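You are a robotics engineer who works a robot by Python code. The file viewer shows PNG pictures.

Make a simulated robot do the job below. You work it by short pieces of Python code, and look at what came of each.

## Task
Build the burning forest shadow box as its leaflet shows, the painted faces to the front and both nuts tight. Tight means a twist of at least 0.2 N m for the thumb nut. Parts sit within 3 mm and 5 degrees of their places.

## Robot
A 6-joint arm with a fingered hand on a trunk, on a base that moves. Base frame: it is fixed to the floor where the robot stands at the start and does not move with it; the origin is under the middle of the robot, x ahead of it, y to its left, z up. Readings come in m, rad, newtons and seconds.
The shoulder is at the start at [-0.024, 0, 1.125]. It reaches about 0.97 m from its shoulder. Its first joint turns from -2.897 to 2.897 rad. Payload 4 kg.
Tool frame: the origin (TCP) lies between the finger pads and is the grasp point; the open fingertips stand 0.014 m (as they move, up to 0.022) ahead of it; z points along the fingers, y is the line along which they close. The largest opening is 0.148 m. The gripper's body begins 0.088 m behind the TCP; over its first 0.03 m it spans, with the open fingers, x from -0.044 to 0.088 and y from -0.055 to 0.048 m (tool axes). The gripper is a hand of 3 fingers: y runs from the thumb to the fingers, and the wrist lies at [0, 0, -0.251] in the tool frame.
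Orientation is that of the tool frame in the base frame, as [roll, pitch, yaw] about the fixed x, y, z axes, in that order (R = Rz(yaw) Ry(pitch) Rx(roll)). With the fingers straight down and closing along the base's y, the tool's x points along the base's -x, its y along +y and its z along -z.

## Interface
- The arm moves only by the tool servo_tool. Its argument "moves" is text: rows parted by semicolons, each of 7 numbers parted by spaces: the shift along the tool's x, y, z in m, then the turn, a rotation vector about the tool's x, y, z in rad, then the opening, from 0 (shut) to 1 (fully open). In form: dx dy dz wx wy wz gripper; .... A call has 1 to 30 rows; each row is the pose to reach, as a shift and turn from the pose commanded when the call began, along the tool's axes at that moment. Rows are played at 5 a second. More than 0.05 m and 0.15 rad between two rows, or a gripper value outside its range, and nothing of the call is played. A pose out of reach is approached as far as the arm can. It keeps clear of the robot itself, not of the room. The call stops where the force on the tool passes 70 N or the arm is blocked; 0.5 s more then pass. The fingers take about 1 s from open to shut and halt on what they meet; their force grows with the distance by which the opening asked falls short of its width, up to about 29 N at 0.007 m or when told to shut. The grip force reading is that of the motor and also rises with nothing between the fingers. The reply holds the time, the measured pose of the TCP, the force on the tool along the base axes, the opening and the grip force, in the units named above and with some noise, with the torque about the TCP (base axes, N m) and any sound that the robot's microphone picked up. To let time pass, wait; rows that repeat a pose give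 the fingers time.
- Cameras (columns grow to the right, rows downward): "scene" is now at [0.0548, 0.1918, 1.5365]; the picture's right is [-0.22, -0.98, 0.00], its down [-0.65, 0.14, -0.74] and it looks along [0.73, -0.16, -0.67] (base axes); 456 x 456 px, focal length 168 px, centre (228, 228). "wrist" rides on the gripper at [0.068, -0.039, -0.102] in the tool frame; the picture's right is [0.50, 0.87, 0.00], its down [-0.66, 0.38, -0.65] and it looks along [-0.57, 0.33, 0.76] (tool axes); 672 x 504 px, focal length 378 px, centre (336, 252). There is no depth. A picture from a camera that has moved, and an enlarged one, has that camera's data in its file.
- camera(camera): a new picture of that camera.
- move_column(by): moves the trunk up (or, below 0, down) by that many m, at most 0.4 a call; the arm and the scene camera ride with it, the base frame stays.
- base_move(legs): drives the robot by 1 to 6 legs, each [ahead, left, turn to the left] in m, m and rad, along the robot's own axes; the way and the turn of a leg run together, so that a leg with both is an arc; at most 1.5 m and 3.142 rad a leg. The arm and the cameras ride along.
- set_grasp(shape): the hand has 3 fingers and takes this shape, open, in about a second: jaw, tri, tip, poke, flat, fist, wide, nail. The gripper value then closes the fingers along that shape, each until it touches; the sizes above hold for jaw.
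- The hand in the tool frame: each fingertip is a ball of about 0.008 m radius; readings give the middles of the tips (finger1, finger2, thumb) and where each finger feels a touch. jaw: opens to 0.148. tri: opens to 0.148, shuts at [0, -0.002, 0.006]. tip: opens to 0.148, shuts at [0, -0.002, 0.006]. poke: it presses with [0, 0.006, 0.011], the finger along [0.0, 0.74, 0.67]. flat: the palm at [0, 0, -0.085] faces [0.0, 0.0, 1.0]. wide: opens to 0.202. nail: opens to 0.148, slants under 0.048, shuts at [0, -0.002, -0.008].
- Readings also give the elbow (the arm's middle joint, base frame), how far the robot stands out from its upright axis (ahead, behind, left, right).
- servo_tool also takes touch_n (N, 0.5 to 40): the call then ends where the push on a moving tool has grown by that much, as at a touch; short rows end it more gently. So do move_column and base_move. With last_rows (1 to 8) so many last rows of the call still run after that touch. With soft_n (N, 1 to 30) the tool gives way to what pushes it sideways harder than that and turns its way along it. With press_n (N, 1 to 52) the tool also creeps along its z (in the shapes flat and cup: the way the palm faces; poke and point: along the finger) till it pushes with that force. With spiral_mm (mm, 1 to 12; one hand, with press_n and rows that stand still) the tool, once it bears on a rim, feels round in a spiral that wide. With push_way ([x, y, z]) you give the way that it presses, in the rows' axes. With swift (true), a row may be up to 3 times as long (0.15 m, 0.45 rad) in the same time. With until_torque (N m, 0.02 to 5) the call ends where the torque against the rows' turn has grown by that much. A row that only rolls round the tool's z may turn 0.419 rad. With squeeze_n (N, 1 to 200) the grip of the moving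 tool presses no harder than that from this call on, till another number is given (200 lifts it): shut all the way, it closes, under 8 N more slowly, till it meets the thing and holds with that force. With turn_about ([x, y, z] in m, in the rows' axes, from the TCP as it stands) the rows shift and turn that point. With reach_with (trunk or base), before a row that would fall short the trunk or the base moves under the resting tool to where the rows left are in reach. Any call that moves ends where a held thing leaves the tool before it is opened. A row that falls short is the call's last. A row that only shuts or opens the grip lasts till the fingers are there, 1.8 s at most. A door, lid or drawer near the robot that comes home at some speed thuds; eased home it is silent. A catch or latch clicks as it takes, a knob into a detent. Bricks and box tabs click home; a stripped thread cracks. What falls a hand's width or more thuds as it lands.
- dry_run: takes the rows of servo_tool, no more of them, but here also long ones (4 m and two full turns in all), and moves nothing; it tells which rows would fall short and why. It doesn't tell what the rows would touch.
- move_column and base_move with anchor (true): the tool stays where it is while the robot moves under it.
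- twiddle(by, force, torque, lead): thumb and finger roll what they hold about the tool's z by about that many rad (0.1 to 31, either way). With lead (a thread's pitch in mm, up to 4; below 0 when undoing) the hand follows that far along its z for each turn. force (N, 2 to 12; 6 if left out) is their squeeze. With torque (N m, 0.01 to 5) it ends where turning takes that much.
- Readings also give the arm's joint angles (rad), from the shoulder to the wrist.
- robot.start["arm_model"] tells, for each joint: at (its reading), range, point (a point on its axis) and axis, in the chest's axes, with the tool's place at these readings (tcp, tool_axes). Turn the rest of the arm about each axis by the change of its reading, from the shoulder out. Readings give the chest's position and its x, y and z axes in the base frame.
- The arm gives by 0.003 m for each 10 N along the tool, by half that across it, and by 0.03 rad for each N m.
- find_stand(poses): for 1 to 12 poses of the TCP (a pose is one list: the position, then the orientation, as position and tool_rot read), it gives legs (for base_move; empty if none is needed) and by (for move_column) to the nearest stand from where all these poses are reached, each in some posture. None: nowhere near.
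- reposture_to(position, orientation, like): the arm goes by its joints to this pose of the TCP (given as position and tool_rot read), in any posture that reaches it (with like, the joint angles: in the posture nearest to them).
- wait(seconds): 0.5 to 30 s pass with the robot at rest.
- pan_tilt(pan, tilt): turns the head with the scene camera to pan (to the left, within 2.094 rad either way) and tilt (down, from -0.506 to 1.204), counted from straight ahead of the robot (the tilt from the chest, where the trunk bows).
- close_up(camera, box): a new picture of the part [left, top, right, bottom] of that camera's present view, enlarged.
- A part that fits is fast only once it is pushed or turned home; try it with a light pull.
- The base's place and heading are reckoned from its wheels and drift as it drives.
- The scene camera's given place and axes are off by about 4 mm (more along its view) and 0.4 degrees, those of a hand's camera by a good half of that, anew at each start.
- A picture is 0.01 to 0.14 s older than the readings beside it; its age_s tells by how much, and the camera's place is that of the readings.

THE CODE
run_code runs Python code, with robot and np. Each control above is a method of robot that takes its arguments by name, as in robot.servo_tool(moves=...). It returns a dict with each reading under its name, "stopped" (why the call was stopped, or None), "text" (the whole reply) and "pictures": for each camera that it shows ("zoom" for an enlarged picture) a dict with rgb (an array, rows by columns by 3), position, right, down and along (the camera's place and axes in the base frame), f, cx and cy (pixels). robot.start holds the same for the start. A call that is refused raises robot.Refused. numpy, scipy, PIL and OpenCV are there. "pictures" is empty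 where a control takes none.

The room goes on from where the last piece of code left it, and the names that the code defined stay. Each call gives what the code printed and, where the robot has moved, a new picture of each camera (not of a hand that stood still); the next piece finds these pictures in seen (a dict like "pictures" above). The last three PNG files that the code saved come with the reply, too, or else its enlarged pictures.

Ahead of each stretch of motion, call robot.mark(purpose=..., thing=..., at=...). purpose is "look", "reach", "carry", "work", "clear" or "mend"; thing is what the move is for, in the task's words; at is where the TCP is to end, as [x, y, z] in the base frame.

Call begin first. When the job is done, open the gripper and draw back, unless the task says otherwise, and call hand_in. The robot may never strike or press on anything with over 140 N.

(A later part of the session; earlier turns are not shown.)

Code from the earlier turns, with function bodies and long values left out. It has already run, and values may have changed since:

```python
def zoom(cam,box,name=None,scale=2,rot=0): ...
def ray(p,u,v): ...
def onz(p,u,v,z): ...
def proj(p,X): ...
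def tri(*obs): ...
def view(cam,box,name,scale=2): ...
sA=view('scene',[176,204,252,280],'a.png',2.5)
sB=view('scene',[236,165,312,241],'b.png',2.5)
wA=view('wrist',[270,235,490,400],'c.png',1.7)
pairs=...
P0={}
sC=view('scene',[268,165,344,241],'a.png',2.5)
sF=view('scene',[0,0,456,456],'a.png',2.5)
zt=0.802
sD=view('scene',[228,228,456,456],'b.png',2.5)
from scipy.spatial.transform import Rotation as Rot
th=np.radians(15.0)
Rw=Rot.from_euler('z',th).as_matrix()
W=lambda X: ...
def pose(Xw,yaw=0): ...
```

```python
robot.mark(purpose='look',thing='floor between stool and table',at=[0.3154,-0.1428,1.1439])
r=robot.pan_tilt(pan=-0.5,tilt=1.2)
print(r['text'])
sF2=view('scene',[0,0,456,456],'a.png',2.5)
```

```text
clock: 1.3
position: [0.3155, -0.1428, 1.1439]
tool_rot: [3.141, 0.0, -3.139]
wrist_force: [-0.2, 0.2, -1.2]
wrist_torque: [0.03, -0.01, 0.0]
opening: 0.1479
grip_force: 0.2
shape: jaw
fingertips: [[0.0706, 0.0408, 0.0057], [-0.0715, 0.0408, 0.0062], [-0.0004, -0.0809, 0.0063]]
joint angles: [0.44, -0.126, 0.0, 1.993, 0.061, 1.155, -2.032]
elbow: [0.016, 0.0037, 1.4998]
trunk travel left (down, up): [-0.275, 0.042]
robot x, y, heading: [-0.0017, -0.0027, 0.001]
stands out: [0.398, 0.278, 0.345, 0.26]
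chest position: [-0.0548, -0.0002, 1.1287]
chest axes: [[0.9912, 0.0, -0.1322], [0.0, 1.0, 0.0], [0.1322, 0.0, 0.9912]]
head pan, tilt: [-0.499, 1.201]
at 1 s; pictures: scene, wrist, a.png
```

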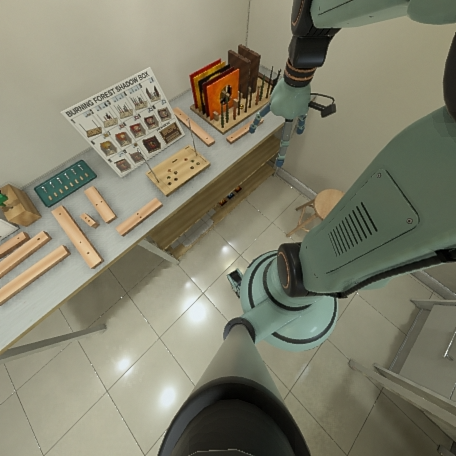

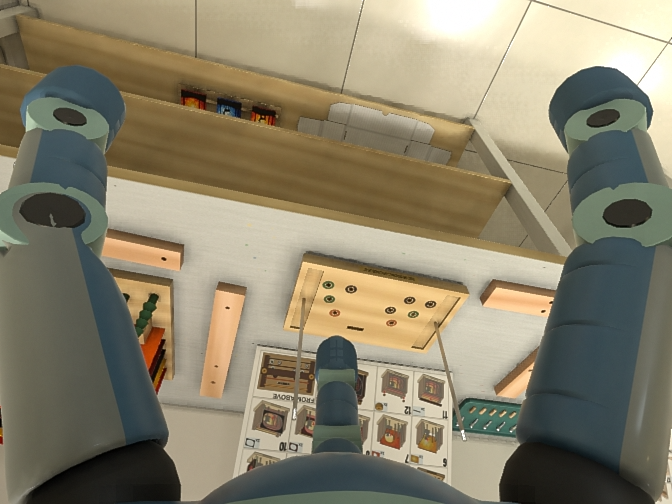

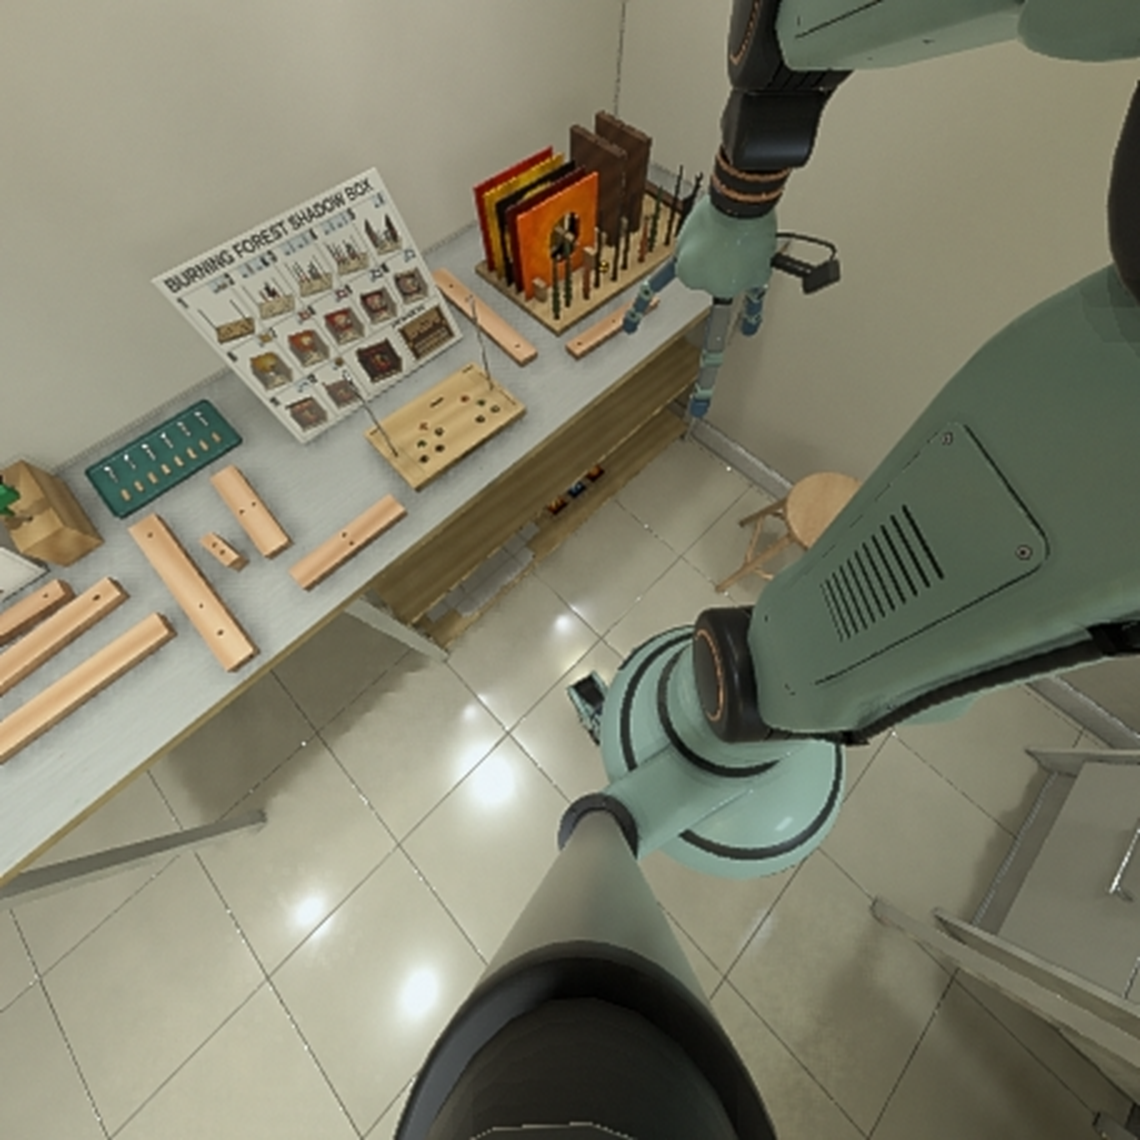

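```python
for z in (0.75,0.82,0.88):
    pts=np.array([onz(sF2,u,v,z) for u,v in [(603,740),(620,665),(680,627),(612,778),(680,864),(750,878),(820,845),(845,780)]])
    A=np.c_[2*pts[:,:2],np.ones(len(pts))];s=np.linalg.lstsq(A,(pts[:,:2]**2).sum(1),rcond=None)[0]
    print(z,s[:2],np.sqrt(s[2]+s[0]**2+s[1]**2),pts[:,0].max(),pts[:,0].min())
for z in (0.1,0.3,0.45): print(z,onz(sF2,580,678,z),onz(sD,75,790,z), onz(sF2,940,722,z))
print(tri((sF2,582,680),(sD,75,797)))
for X in (0.85,0.88,0.91,0.94,0.97,1.0,1.03):
    r=robot.find_stand(poses=[pose([X,-0.45,0.9])])
    L=r.get('legs')
    print(X,L,r.get('by'), None if not L else W([L[0][0],L[0][1],0]))
```

```text
0.75 [-0.105  -0.0372] 0.19858116268803794 0.08458045510444515 -0.3016313124552151
0.82 [-0.0932 -0.0167] 0.18012076243815395 0.07874429061930417 -0.27156465658288437
0.88 [-0.0831  0.0009] 0.16429756222396766 0.07374186391775475 -0.2457932372637437
0.1 [0.1535 0.0744 0.1   ] [0.1515 0.0745 0.1   ] [-0.5048 -0.8531  0.1   ]
0.3 [0.1347 0.0899 0.3   ] [0.138  0.0908 0.3   ] [-0.4297 -0.7054  0.3   ]
0.45 [0.1206 0.1015 0.45  ] [0.1279 0.1031 0.45  ] [-0.3734 -0.5946  0.45  ]
(array([0.1474, 0.0716, 0.0698]), [0.002246694839586975, 0.002246694839586959])
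0.85 [[0.375, -0.3, 0.0]] 0.0 [ 0.2846 -0.3868  0.    ]
0.88 [[0.375, -0.3, 0.0]] 0.0 [ 0.2846 -0.3868  0.    ]
0.91 [[0.375, -0.3, 0.0]] 0.0 [ 0.2846 -0.3868  0.    ]
0.94 [[0.375, -0.3, 0.0]] 0.0 [ 0.2846 -0.3868  0.    ]
0.97 [[0.375, -0.3, 0.0], [0.0, 0.0, -1.571]] 0.0 [ 0.2846 -0.3868  0.    ]
1.0 None None None
1.03 None None None
at 1 s; pictures: scene, wrist
```

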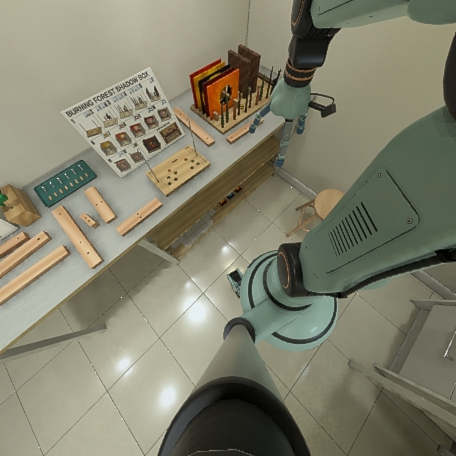

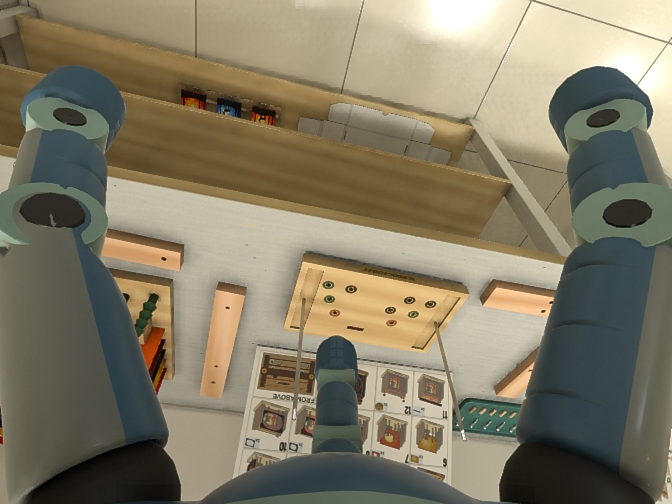

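```python
def fs(ps):
    r=robot.find_stand(poses=ps);L=r.get('legs')
    return L,r.get('by'), None if not L else W([L[0][0],L[0][1],0])
for X,Y in [(0.75,-0.85),(0.75,-0.95),(0.8,-0.92),(0.85,-0.92),(0.9,-0.92),(0.9,-0.77),(0.95,-0.77),(0.95,-0.6),(0.95,-0.2),(0.98,-0.2),(1.0,-0.2),(1.0,0),(1.03,0),(1.0,0.8),(1.05,0.8),(1.1,0.8),(0.7,-1.1),(0.75,-1.1)]:
    print(X,Y,fs([pose([X,Y,0.9])]))
```

```text
0.75 -0.85 ([[0.375, -0.3, 0.0]], 0.0, array([ 0.2846, -0.3868,  0.    ]))
0.75 -0.95 (None, None, None)
0.8 -0.92 (None, None, None)
0.85 -0.92 (None, None, None)
0.9 -0.92 (None, None, None)
0.9 -0.77 (None, None, None)
0.95 -0.77 (None, None, None)
0.95 -0.6 (None, None, None)
0.95 -0.2 ([[0.3, -0.075, 0.0], [0.0, 0.0, -1.571]], 0.0, array([ 0.2704, -0.1501,  0.    ]))
0.98 -0.2 (None, None, None)
1.0 -0.2 (None, None, None)
1.0 0 (None, None, None)
1.03 0 (None, None, None)
1.0 0.8 ([[0.3, 0.825, 0.0], [0.0, 0.0, 0.262]], -0.2, array([0.5033, 0.7192, 0.    ]))
1.05 0.8 ([[0.3, 0.825, 0.0], [0.0, 0.0, 0.262]], -0.2, array([0.5033, 0.7192, 0.    ]))
1.1 0.8 ([[0.3, 0.825, 0.0], [0.0, 0.0, 0.262]], -0.2, array([0.5033, 0.7192, 0.    ]))
0.7 -1.1 (None, None, None)
0.75 -1.1 (None, None, None)
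at 1 s; pictures: scene, wrist
```

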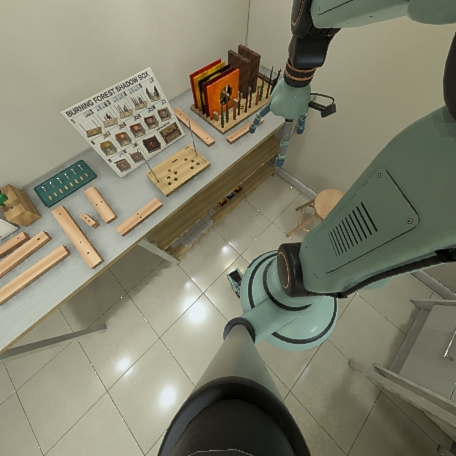

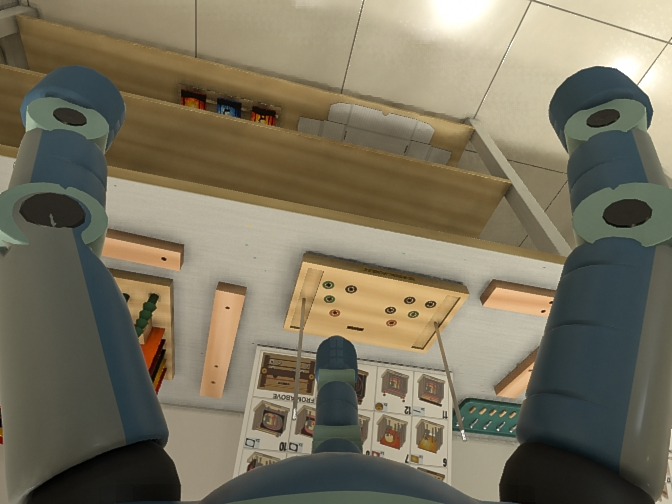

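```python
wS=view('wrist',[430,90,590,270],'a.png',1.5)
sS=view('scene',[130,205,220,295],'b.png',2.2)
sT=view('scene',[200,220,400,420],'c.png',2.2)
```

```text
at 1 s; pictures: a.png, b.png, c.png
```

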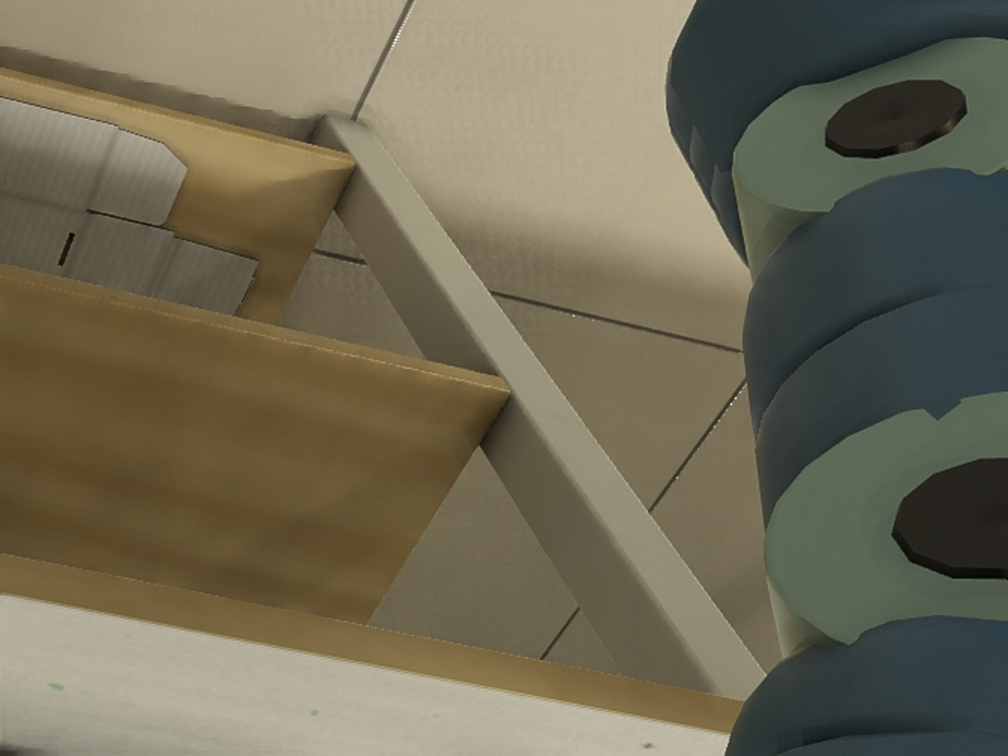

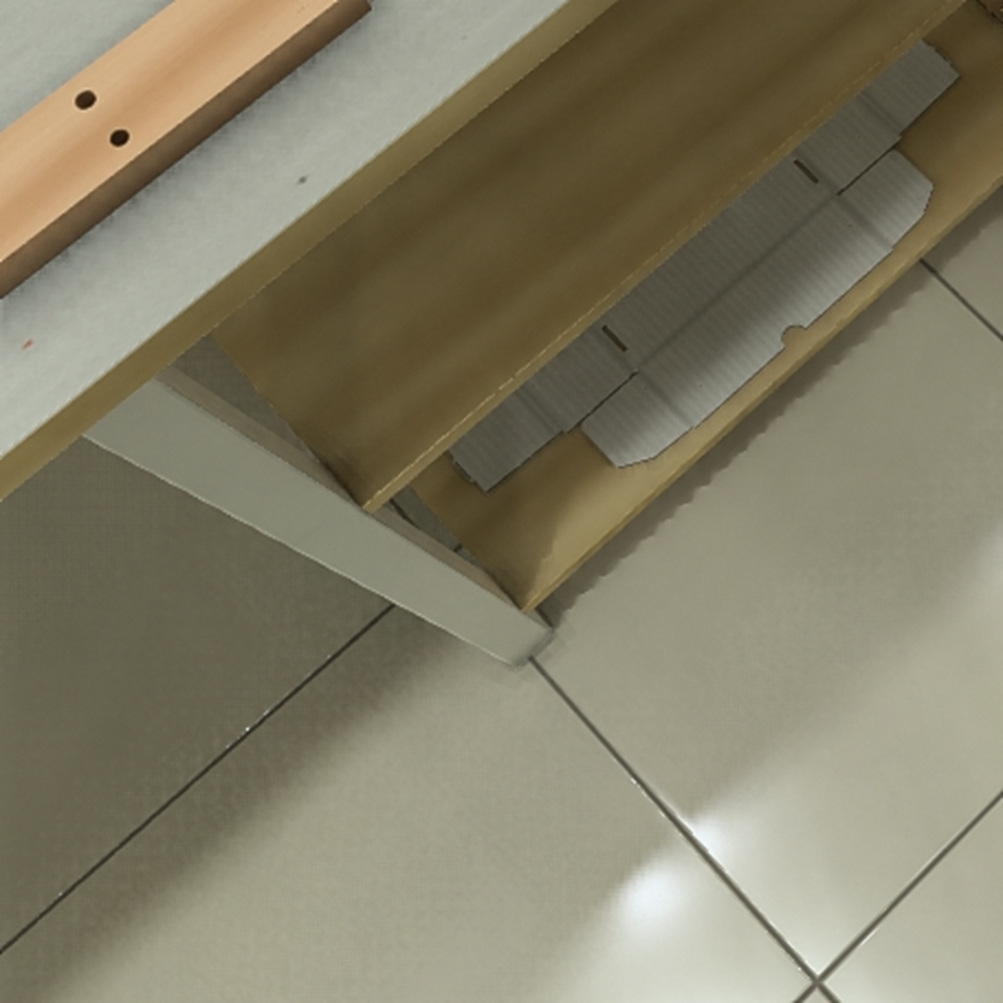

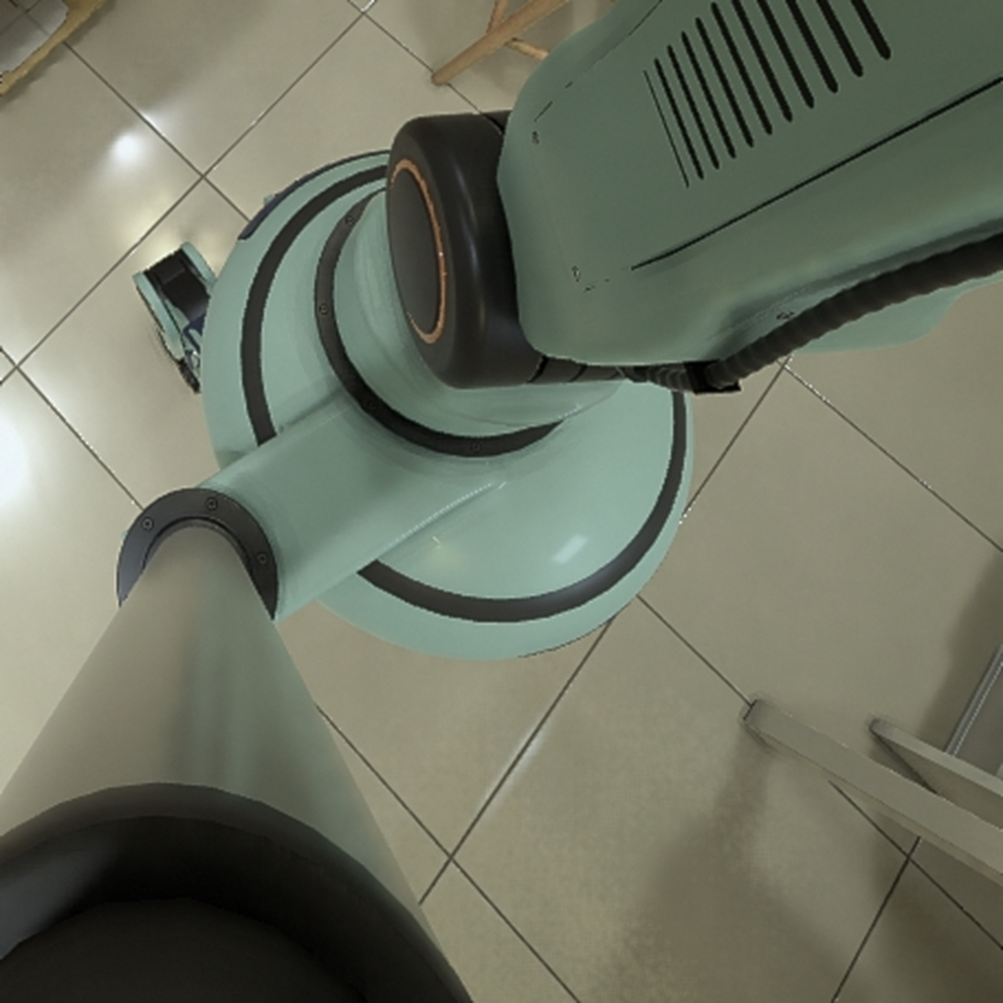

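```python
for a,b in [((510,392),(365,507)),((356,163),(523,607)),((327,113),(555,634)),((648,746),(302,180))]:
    X,e=tri((wS,*a),(sS,*b));print(W(X),e)
AM=robot.start['arm_model']
def fk_chest(q):
    R=np.eye(3);t=np.zeros(3);pts=[]
    for i in range(7):
        ax=np.array(AM['axis'][i]);pt=np.array(AM['point'][i])
        pts.append(R@pt+t)
        if np.linalg.norm(ax)<.5: continue
        Ri=Rot.from_rotvec(ax/np.linalg.norm(ax)*(q[i]-AM['at'][i])).as_matrix()
        t=R@(pt-Ri@pt)+t;R=R@Ri
    return R@np.array(AM['tcp'])+t,R@np.array(AM['tool_axes']).T,np.array(pts)
from scipy.optimize import least_squares
lo=np.array([r[0] for r in AM['range']]);hi=np.array([r[1] for r in AM['range']])
idx=[0,1,3,4,5,6]
def ik(pos,R,cp,cR,q0):
    pc=cR.T@(np.array(pos)-cp);Rc=cR.T@R
    def f(x):
        q=np.zeros(7);q[idx]=x;p,Rr,_=fk_chest(q)
        return np.r_[p-pc,0.2*Rot.from_matrix(Rr@Rc.T).as_rotvec()]
    s=least_squares(f,np.clip(np.array(q0)[idx],lo[idx]+1e-3,hi[idx]-1e-3),bounds=(lo[idx],hi[idx]))
    q=np.zeros(7);q[idx]=s.x
    return q,np.linalg.norm(s.fun)
st=robot.start
cp=np.array(st['chest position']);cR=np.array(st['chest axes']).T
p,R,_=fk_chest(st['joint angles']);print(cR@p+cp,cR@R)
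def Rdown(yawW):  # yaw 0: tool x = -Xw, y=+Yw
    return Rot.from_euler('z',th+yawW).as_matrix()@np.diag([-1.,1,-1])
def standchest(X,Y,h):
    Rh=Rot.from_euler('z',th+h).as_matrix()
    return Rw@np.array([X,Y,0])+Rh@np.array([-0.053,0.0025,1.1287]),Rh@cR
cp2,cR2=standchest(0.32,-0.43,np.radians(22))
for nm,Xw in dict(o1=[.736,-.51,.88],deer=[.74,-.865,.9],deerup=[.74,-.865,1.02],k4=[.738,-.8,.95],k4u=[.738,-.8,1.1],w1=[.9,-.695,.97],w1u=[.9,-.695,1.02],red=[.962,-.51,.97],redu=[.962,-.51,1.03],rodL=[.668,.07,1.18],rodR=[.668,-.17,1.18],ye=[.735,-.05,1.15],hole=[.62,.04,.95]).items():
    for yaw in (0,):
        q,e=ik(Rw@np.array(Xw),Rdown(yaw),cp2,cR2,st['joint angles']);print(nm,yaw,q,round(e,4))
```

```text
[0.5444 0.2993 0.435 ] [0.002482613297328939, 0.0024826132973289595]
[0.5432 0.2969 0.1153] [0.004214153805104401, 0.004214153805104339]
[0.5417 0.3002 0.0207] [0.0040785381965089415, 0.004078538196508926]
[0.511  0.1943 0.7996] [0.002201096985444385, 0.002201096985444363]
[ 0.3141 -0.1419  1.1433] [[-1.      0.0001 -0.    ]
 [ 0.0001  1.     -0.0007]
 [ 0.     -0.0006 -1.    ]]
o1 0 [ 0.5551  0.4839  0.      2.0315  0.1413  0.5177 -1.861 ] 0.0
deer 0 [ 1.1618  0.8464  0.      1.3151  0.1517  0.9326 -2.4362] 0.0
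deerup 0 [ 1.1857  0.7001  0.      1.2248  0.1335  1.1699 -2.4218] 0.0
k4 0 [ 1.0933  0.6545  0.      1.5127  0.1483  0.9186 -2.367 ] 0.0
k4u 0 [ 1.125   0.499   0.      1.3275  0.1257  1.2599 -2.347 ] 0.0
w1 0 [ 0.8078  0.8342  0.      1.0408  0.1037  1.1766 -2.0302] 0.0
w1u 0 [ 0.8153  0.7916  0.      0.9763  0.1005  1.2839 -2.0263] 0.0
red 0 [ 0.5072  0.8574  0.      0.9482  0.0684  1.2208 -1.7138] 0.0
redu 0 [ 0.5132  0.8141  0.      0.8577  0.0665  1.3546 -1.7106] 0.0
rodL 0 [-0.5956  0.6471  0.      0.7478 -0.0744  1.6366 -0.6003] 0.0
rodR 0 [-0.2649  0.0748  0.      1.6306 -0.0358  1.3085 -0.9149] 0.0
ye 0 [-0.3648  0.4538  0.      1.1505 -0.0477  1.4135 -0.8175] 0.0
hole 0 [-0.6058  0.617   0.      1.4936 -0.0944  0.9241 -0.5281] 0.0
at 1 s; pictures: none, as the robot has not moved
```

```python
def height(p,b,t,z0):
    B=onz(p,*b,z0);o,d=ray(p,*t)
    s=((B-o)[:2]@d[:2])/(d[:2]@d[:2]);T=o+s*d
    return W(B),round(T[2]-z0,4),round(np.linalg.norm((T-B)[:2]),4)
z0=0.814
for n,(b,t) in dict(g1=((408,897),(453,643)),g2=((478,850),(530,595)),o1=((580,835),(617,678)),k1=((644,787),(720,493)),k2=((741,772),(828,478)),k3=((802,730),(890,438)),o2=((895,716),(943,566)),g3=((950,675),(1033,433)),orL=((263,796),(303,469)),reL=((108,640),(130,326)),w1=((740,634),(834,304))).items():
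    print(n,height(sB,b,t,z0))
print('k4',height(sC,(560,662),(668,374),z0))
print('deer',height(sC,(695,608),(768,407),z0))
print('rod',height(sA,(888,594),(906,170),0.817),height(sA,(293,823),(207,395),0.817))
for n,uv in dict(orTL=(303,469),orTR=(719,348),reTL=(130,326),reTR=(525,222)).items(): print(n,W(onz(sB,*uv,0.976)))
for n,uv in dict(w1a=(834,304),w1b=(614,172),w1h=(733,231),w2a=(967,266),w2b=(741,138),w2h=(862,194),w2c=(1001,254)).items(): print(n,W(onz(sB,*uv,0.985)))
for k in P0: print(k,W(P0[k]))
```

```text
g1 (array([ 0.7359, -0.4179,  0.814 ]), np.float64(0.1348), np.float64(0.0008))
g2 (array([ 0.7476, -0.4648,  0.814 ]), np.float64(0.1363), np.float64(0.0003))
o1 (array([ 0.735 , -0.5121,  0.814 ]), np.float64(0.0867), np.float64(0.0003))
k1 (array([ 0.7489, -0.5605,  0.814 ]), np.float64(0.1568), np.float64(0.0))
k2 (array([ 0.7369, -0.6078,  0.814 ]), np.float64(0.1573), np.float64(0.0007))
k3 (array([ 0.7484, -0.6554,  0.814 ]), np.float64(0.1572), np.float64(0.0005))
o2 (array([ 0.7364, -0.7025,  0.814 ]), np.float64(0.0844), np.float64(0.0009))
g3 (array([ 0.7489, -0.7502,  0.814 ]), np.float64(0.1336), np.float64(0.0006))
orL (array([ 0.8241, -0.4012,  0.814 ]), np.float64(0.1722), np.float64(0.001))
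reL (array([ 0.9625, -0.4024,  0.814 ]), np.float64(0.1711), np.float64(0.0005))
w1 (array([ 0.8225, -0.6833,  0.814 ]), np.float64(0.1795), np.float64(0.0011))
k4 (array([ 0.7366, -0.7973,  0.814 ]), np.float64(0.1574), np.float64(0.0002))
deer (array([ 0.7391, -0.8929,  0.814 ]), np.float64(0.1129), np.float64(0.004))
rod (array([ 0.6723, -0.1717,  0.817 ]), np.float64(0.2066), np.float64(0.0)) (array([0.6735, 0.069 , 0.817 ]), np.float64(0.2063), np.float64(0.0009))
orTL [ 0.8382 -0.4111  0.976 ]
orTR [ 0.8374 -0.6363  0.976 ]
reTL [ 0.977  -0.4115  0.976 ]
reTR [ 0.9772 -0.6371  0.976 ]
w1a [ 0.8329 -0.6974  0.985 ]
w1b [ 0.9863 -0.6974  0.985 ]
w1h [ 0.9099 -0.7062  0.985 ]
w2a [ 0.8322 -0.7787  0.985 ]
w2b [ 0.9874 -0.78    0.985 ]
w2h [ 0.9113 -0.789   0.985 ]
w2c [ 0.8338 -0.8018  0.985 ]
oL [ 0.6847 -0.008   0.8224]
oR [ 0.6848 -0.112   0.8219]
kM [ 0.6522 -0.0219  0.8227]
gML [0.6524 0.02   0.8226]
gMR [ 0.6525 -0.1299  0.8221]
kF1 [0.6204 0.0381 0.8228]
kF2 [0.6204 0.0002 0.8228]
kF3 [ 0.6199 -0.1016  0.8225]
gF [ 0.6204 -0.1399  0.8222]
cFL [0.5798 0.0886 0.8245]
cFR [ 0.5805 -0.1892  0.8225]
cBR [ 0.7563 -0.1902  0.8203]
cBL [0.7537 0.0894 0.8232]
bFL [0.5797 0.0889 0.8054]
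bFR [ 0.581  -0.1884  0.8018]
rodL [0.6684 0.0704 0.8176]
rodR [ 0.6687 -0.1699  0.8161]
at 1 s; pictures: none, as the robot has not moved
```

```python
h=th+np.radians(22)
tgt=Rw@np.array([0.32,-0.43,0]);D=tgt-np.array([-0.0017,-0.0027,0])
Db=Rot.from_euler('z',-h).as_matrix()@D
print(h,Db)
robot.mark(purpose='reach',thing='parts tray and base plate',at=list(Rw@np.array([0.666,-0.441,1.144])))
r=robot.pan_tilt(pan=-0.47,tilt=0.8)
r=robot.base_move(legs=[[0,0,float(h-0.001)],[float(Db[0]),float(Db[1]),0]])
print(r['text']);print(W(list(r['robot x, y, heading'][:2])+[0]),W(r['position']))
```

```text
0.6457718232379019 [ 0.1386 -0.5174  0.    ]
clock: 13.4
position: [0.7313, -0.2214, 1.1443]
tool_rot: [-3.141, 0.0, -2.487]
wrist_force: [-0.5, -0.2, -0.4]
wrist_torque: [0.01, 0.0, 0.0]
opening: 0.1479
grip_force: 0.1
shape: jaw
fingertips: [[0.0706, 0.0408, 0.0057], [-0.0715, 0.0408, 0.0062], [-0.0004, -0.0809, 0.0063]]
joint angles: [0.44, -0.126, 0.0, 1.993, 0.061, 1.155, -2.032]
elbow: [0.4081, -0.2871, 1.4992]
trunk travel left (down, up): [-0.275, 0.042]
robot x, y, heading: [0.3954, -0.3007, 0.652]
stands out: [0.398, 0.278, 0.359, 0.26]
chest position: [0.3519, -0.3326, 1.1305]
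chest axes: [[0.7879, 0.6015, -0.1322], [-0.6068, 0.7948, 0.0], [0.1051, 0.0802, 0.9912]]
head pan, tilt: [-0.471, 0.801]
stops so far: 1
stopped in leg 2: the robot was blocked (the scanner: something stands in the base's way); the commanded pose is now the measured one
[ 0.3041 -0.3928  0.    ] [ 0.6491 -0.4031  1.1443]
at 13 s; pictures: scene, wrist
```

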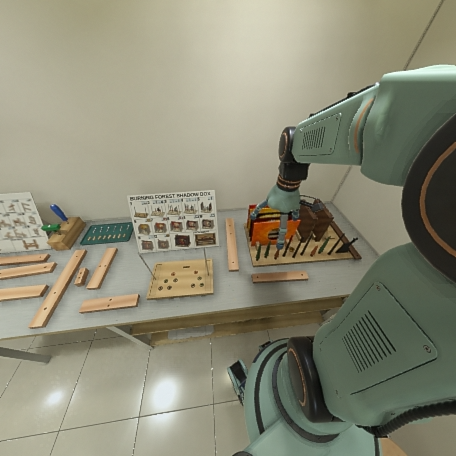

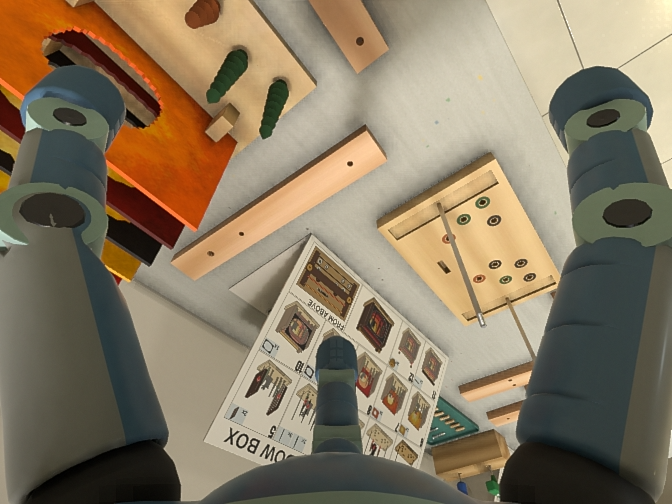

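```python
import pickle
cur=r
s1A=view('scene',[143,228,219,304],'a.png',2.5)
s1B=view('scene',[245,195,321,271],'b.png',2.5)
s1C=view('scene',[290,192,366,268],'c.png',2.5)
print({k:v for k,v in s1A.items() if k!='rgb'})
```

```text
{'position': array([ 0.3245, -0.1352,  1.5309]), 'right': array([ 0.1799, -0.9837,  0.    ]), 'down': array([-0.7062, -0.1292, -0.6961]), 'along': array([ 0.6847,  0.1252, -0.718 ]), 'f': 2521.25, 'cx': 1275.0, 'cy': 0.0, 'age_s': 0.027}
at 13 s; pictures: a.png, b.png, c.png
```

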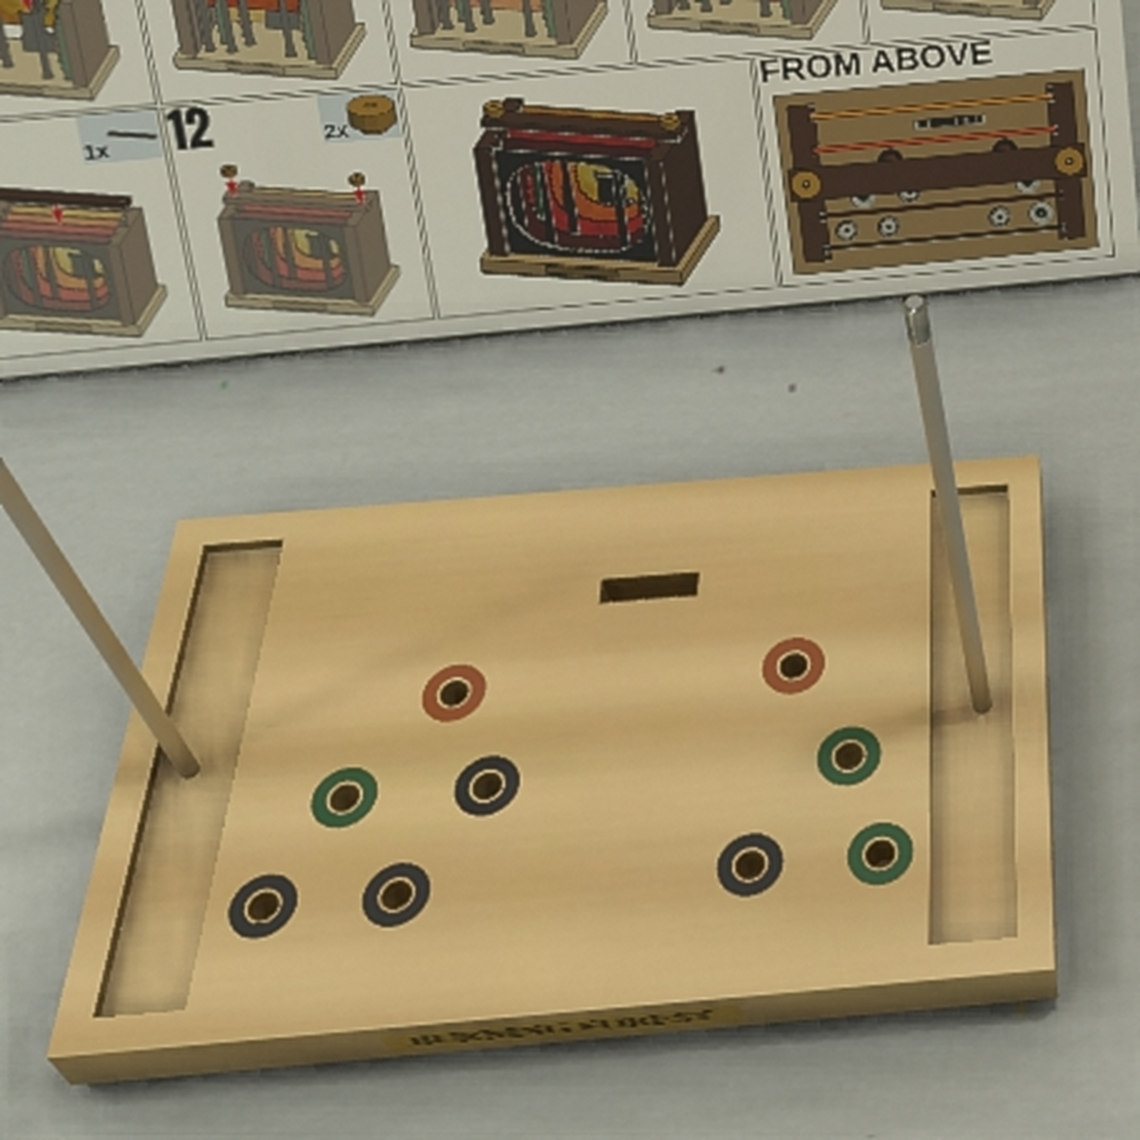

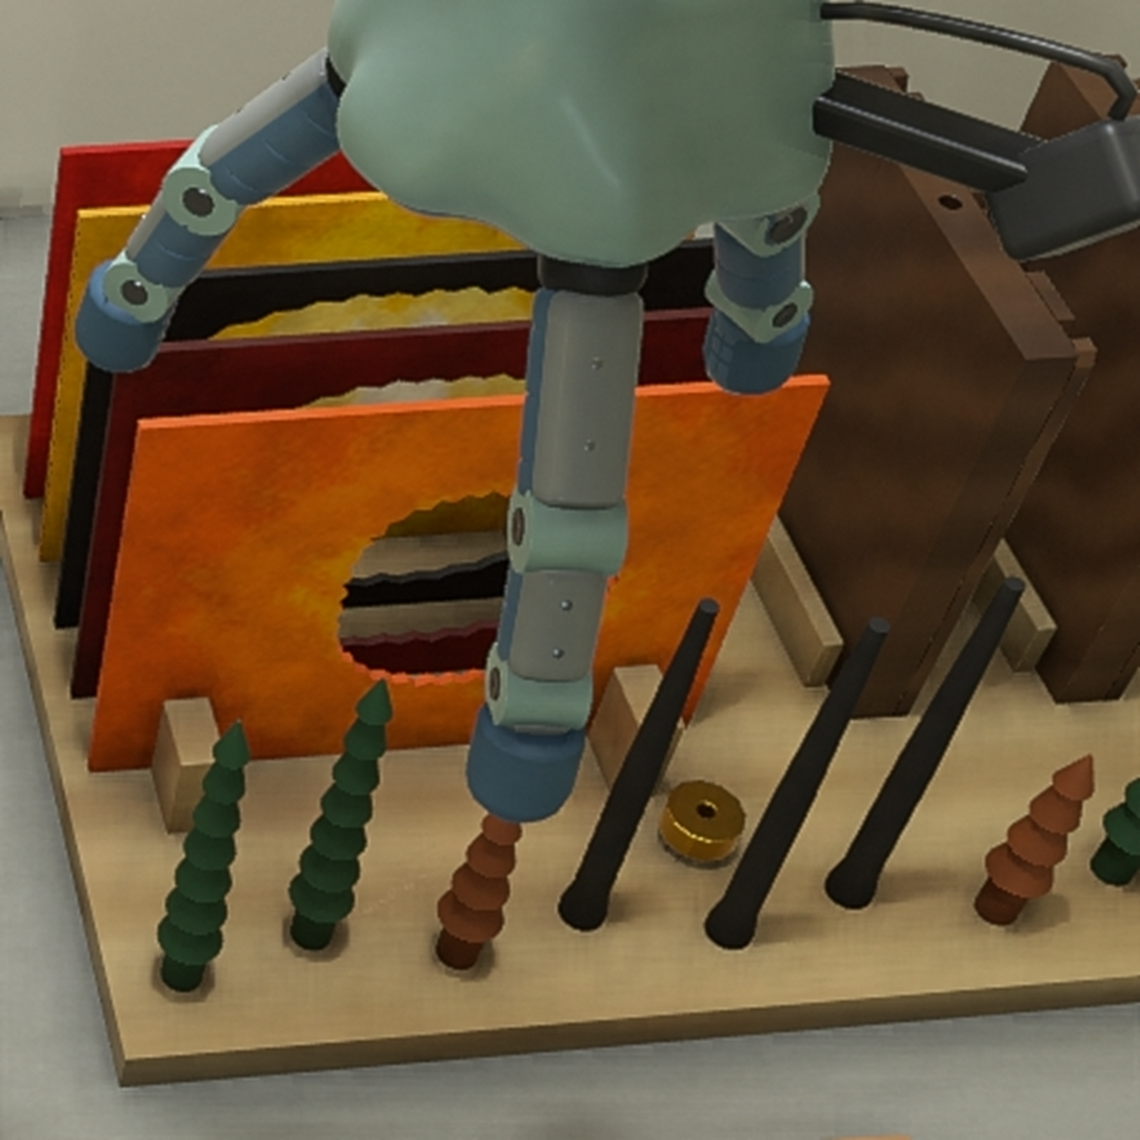

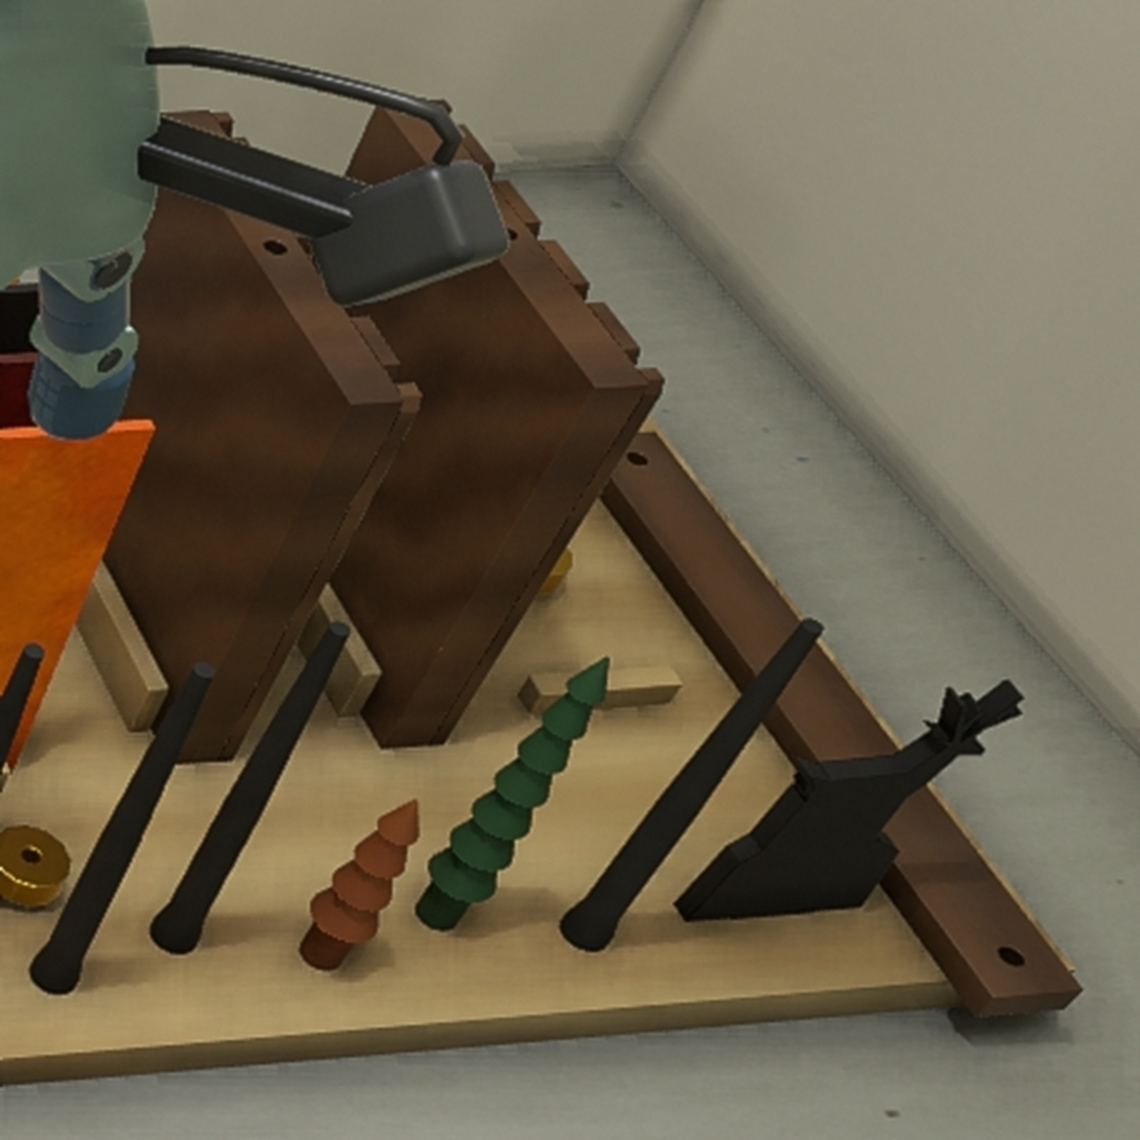

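```python
w1A=view('wrist',[370,145,570,335],'a.png',1.7)
l1=view('scene',[143,186,219,262],'b.png',2.5)
l2=view('wrist',[200,290,330,460],'c.png',1.7)
```

```text
at 13 s; pictures: a.png, b.png, c.png
```

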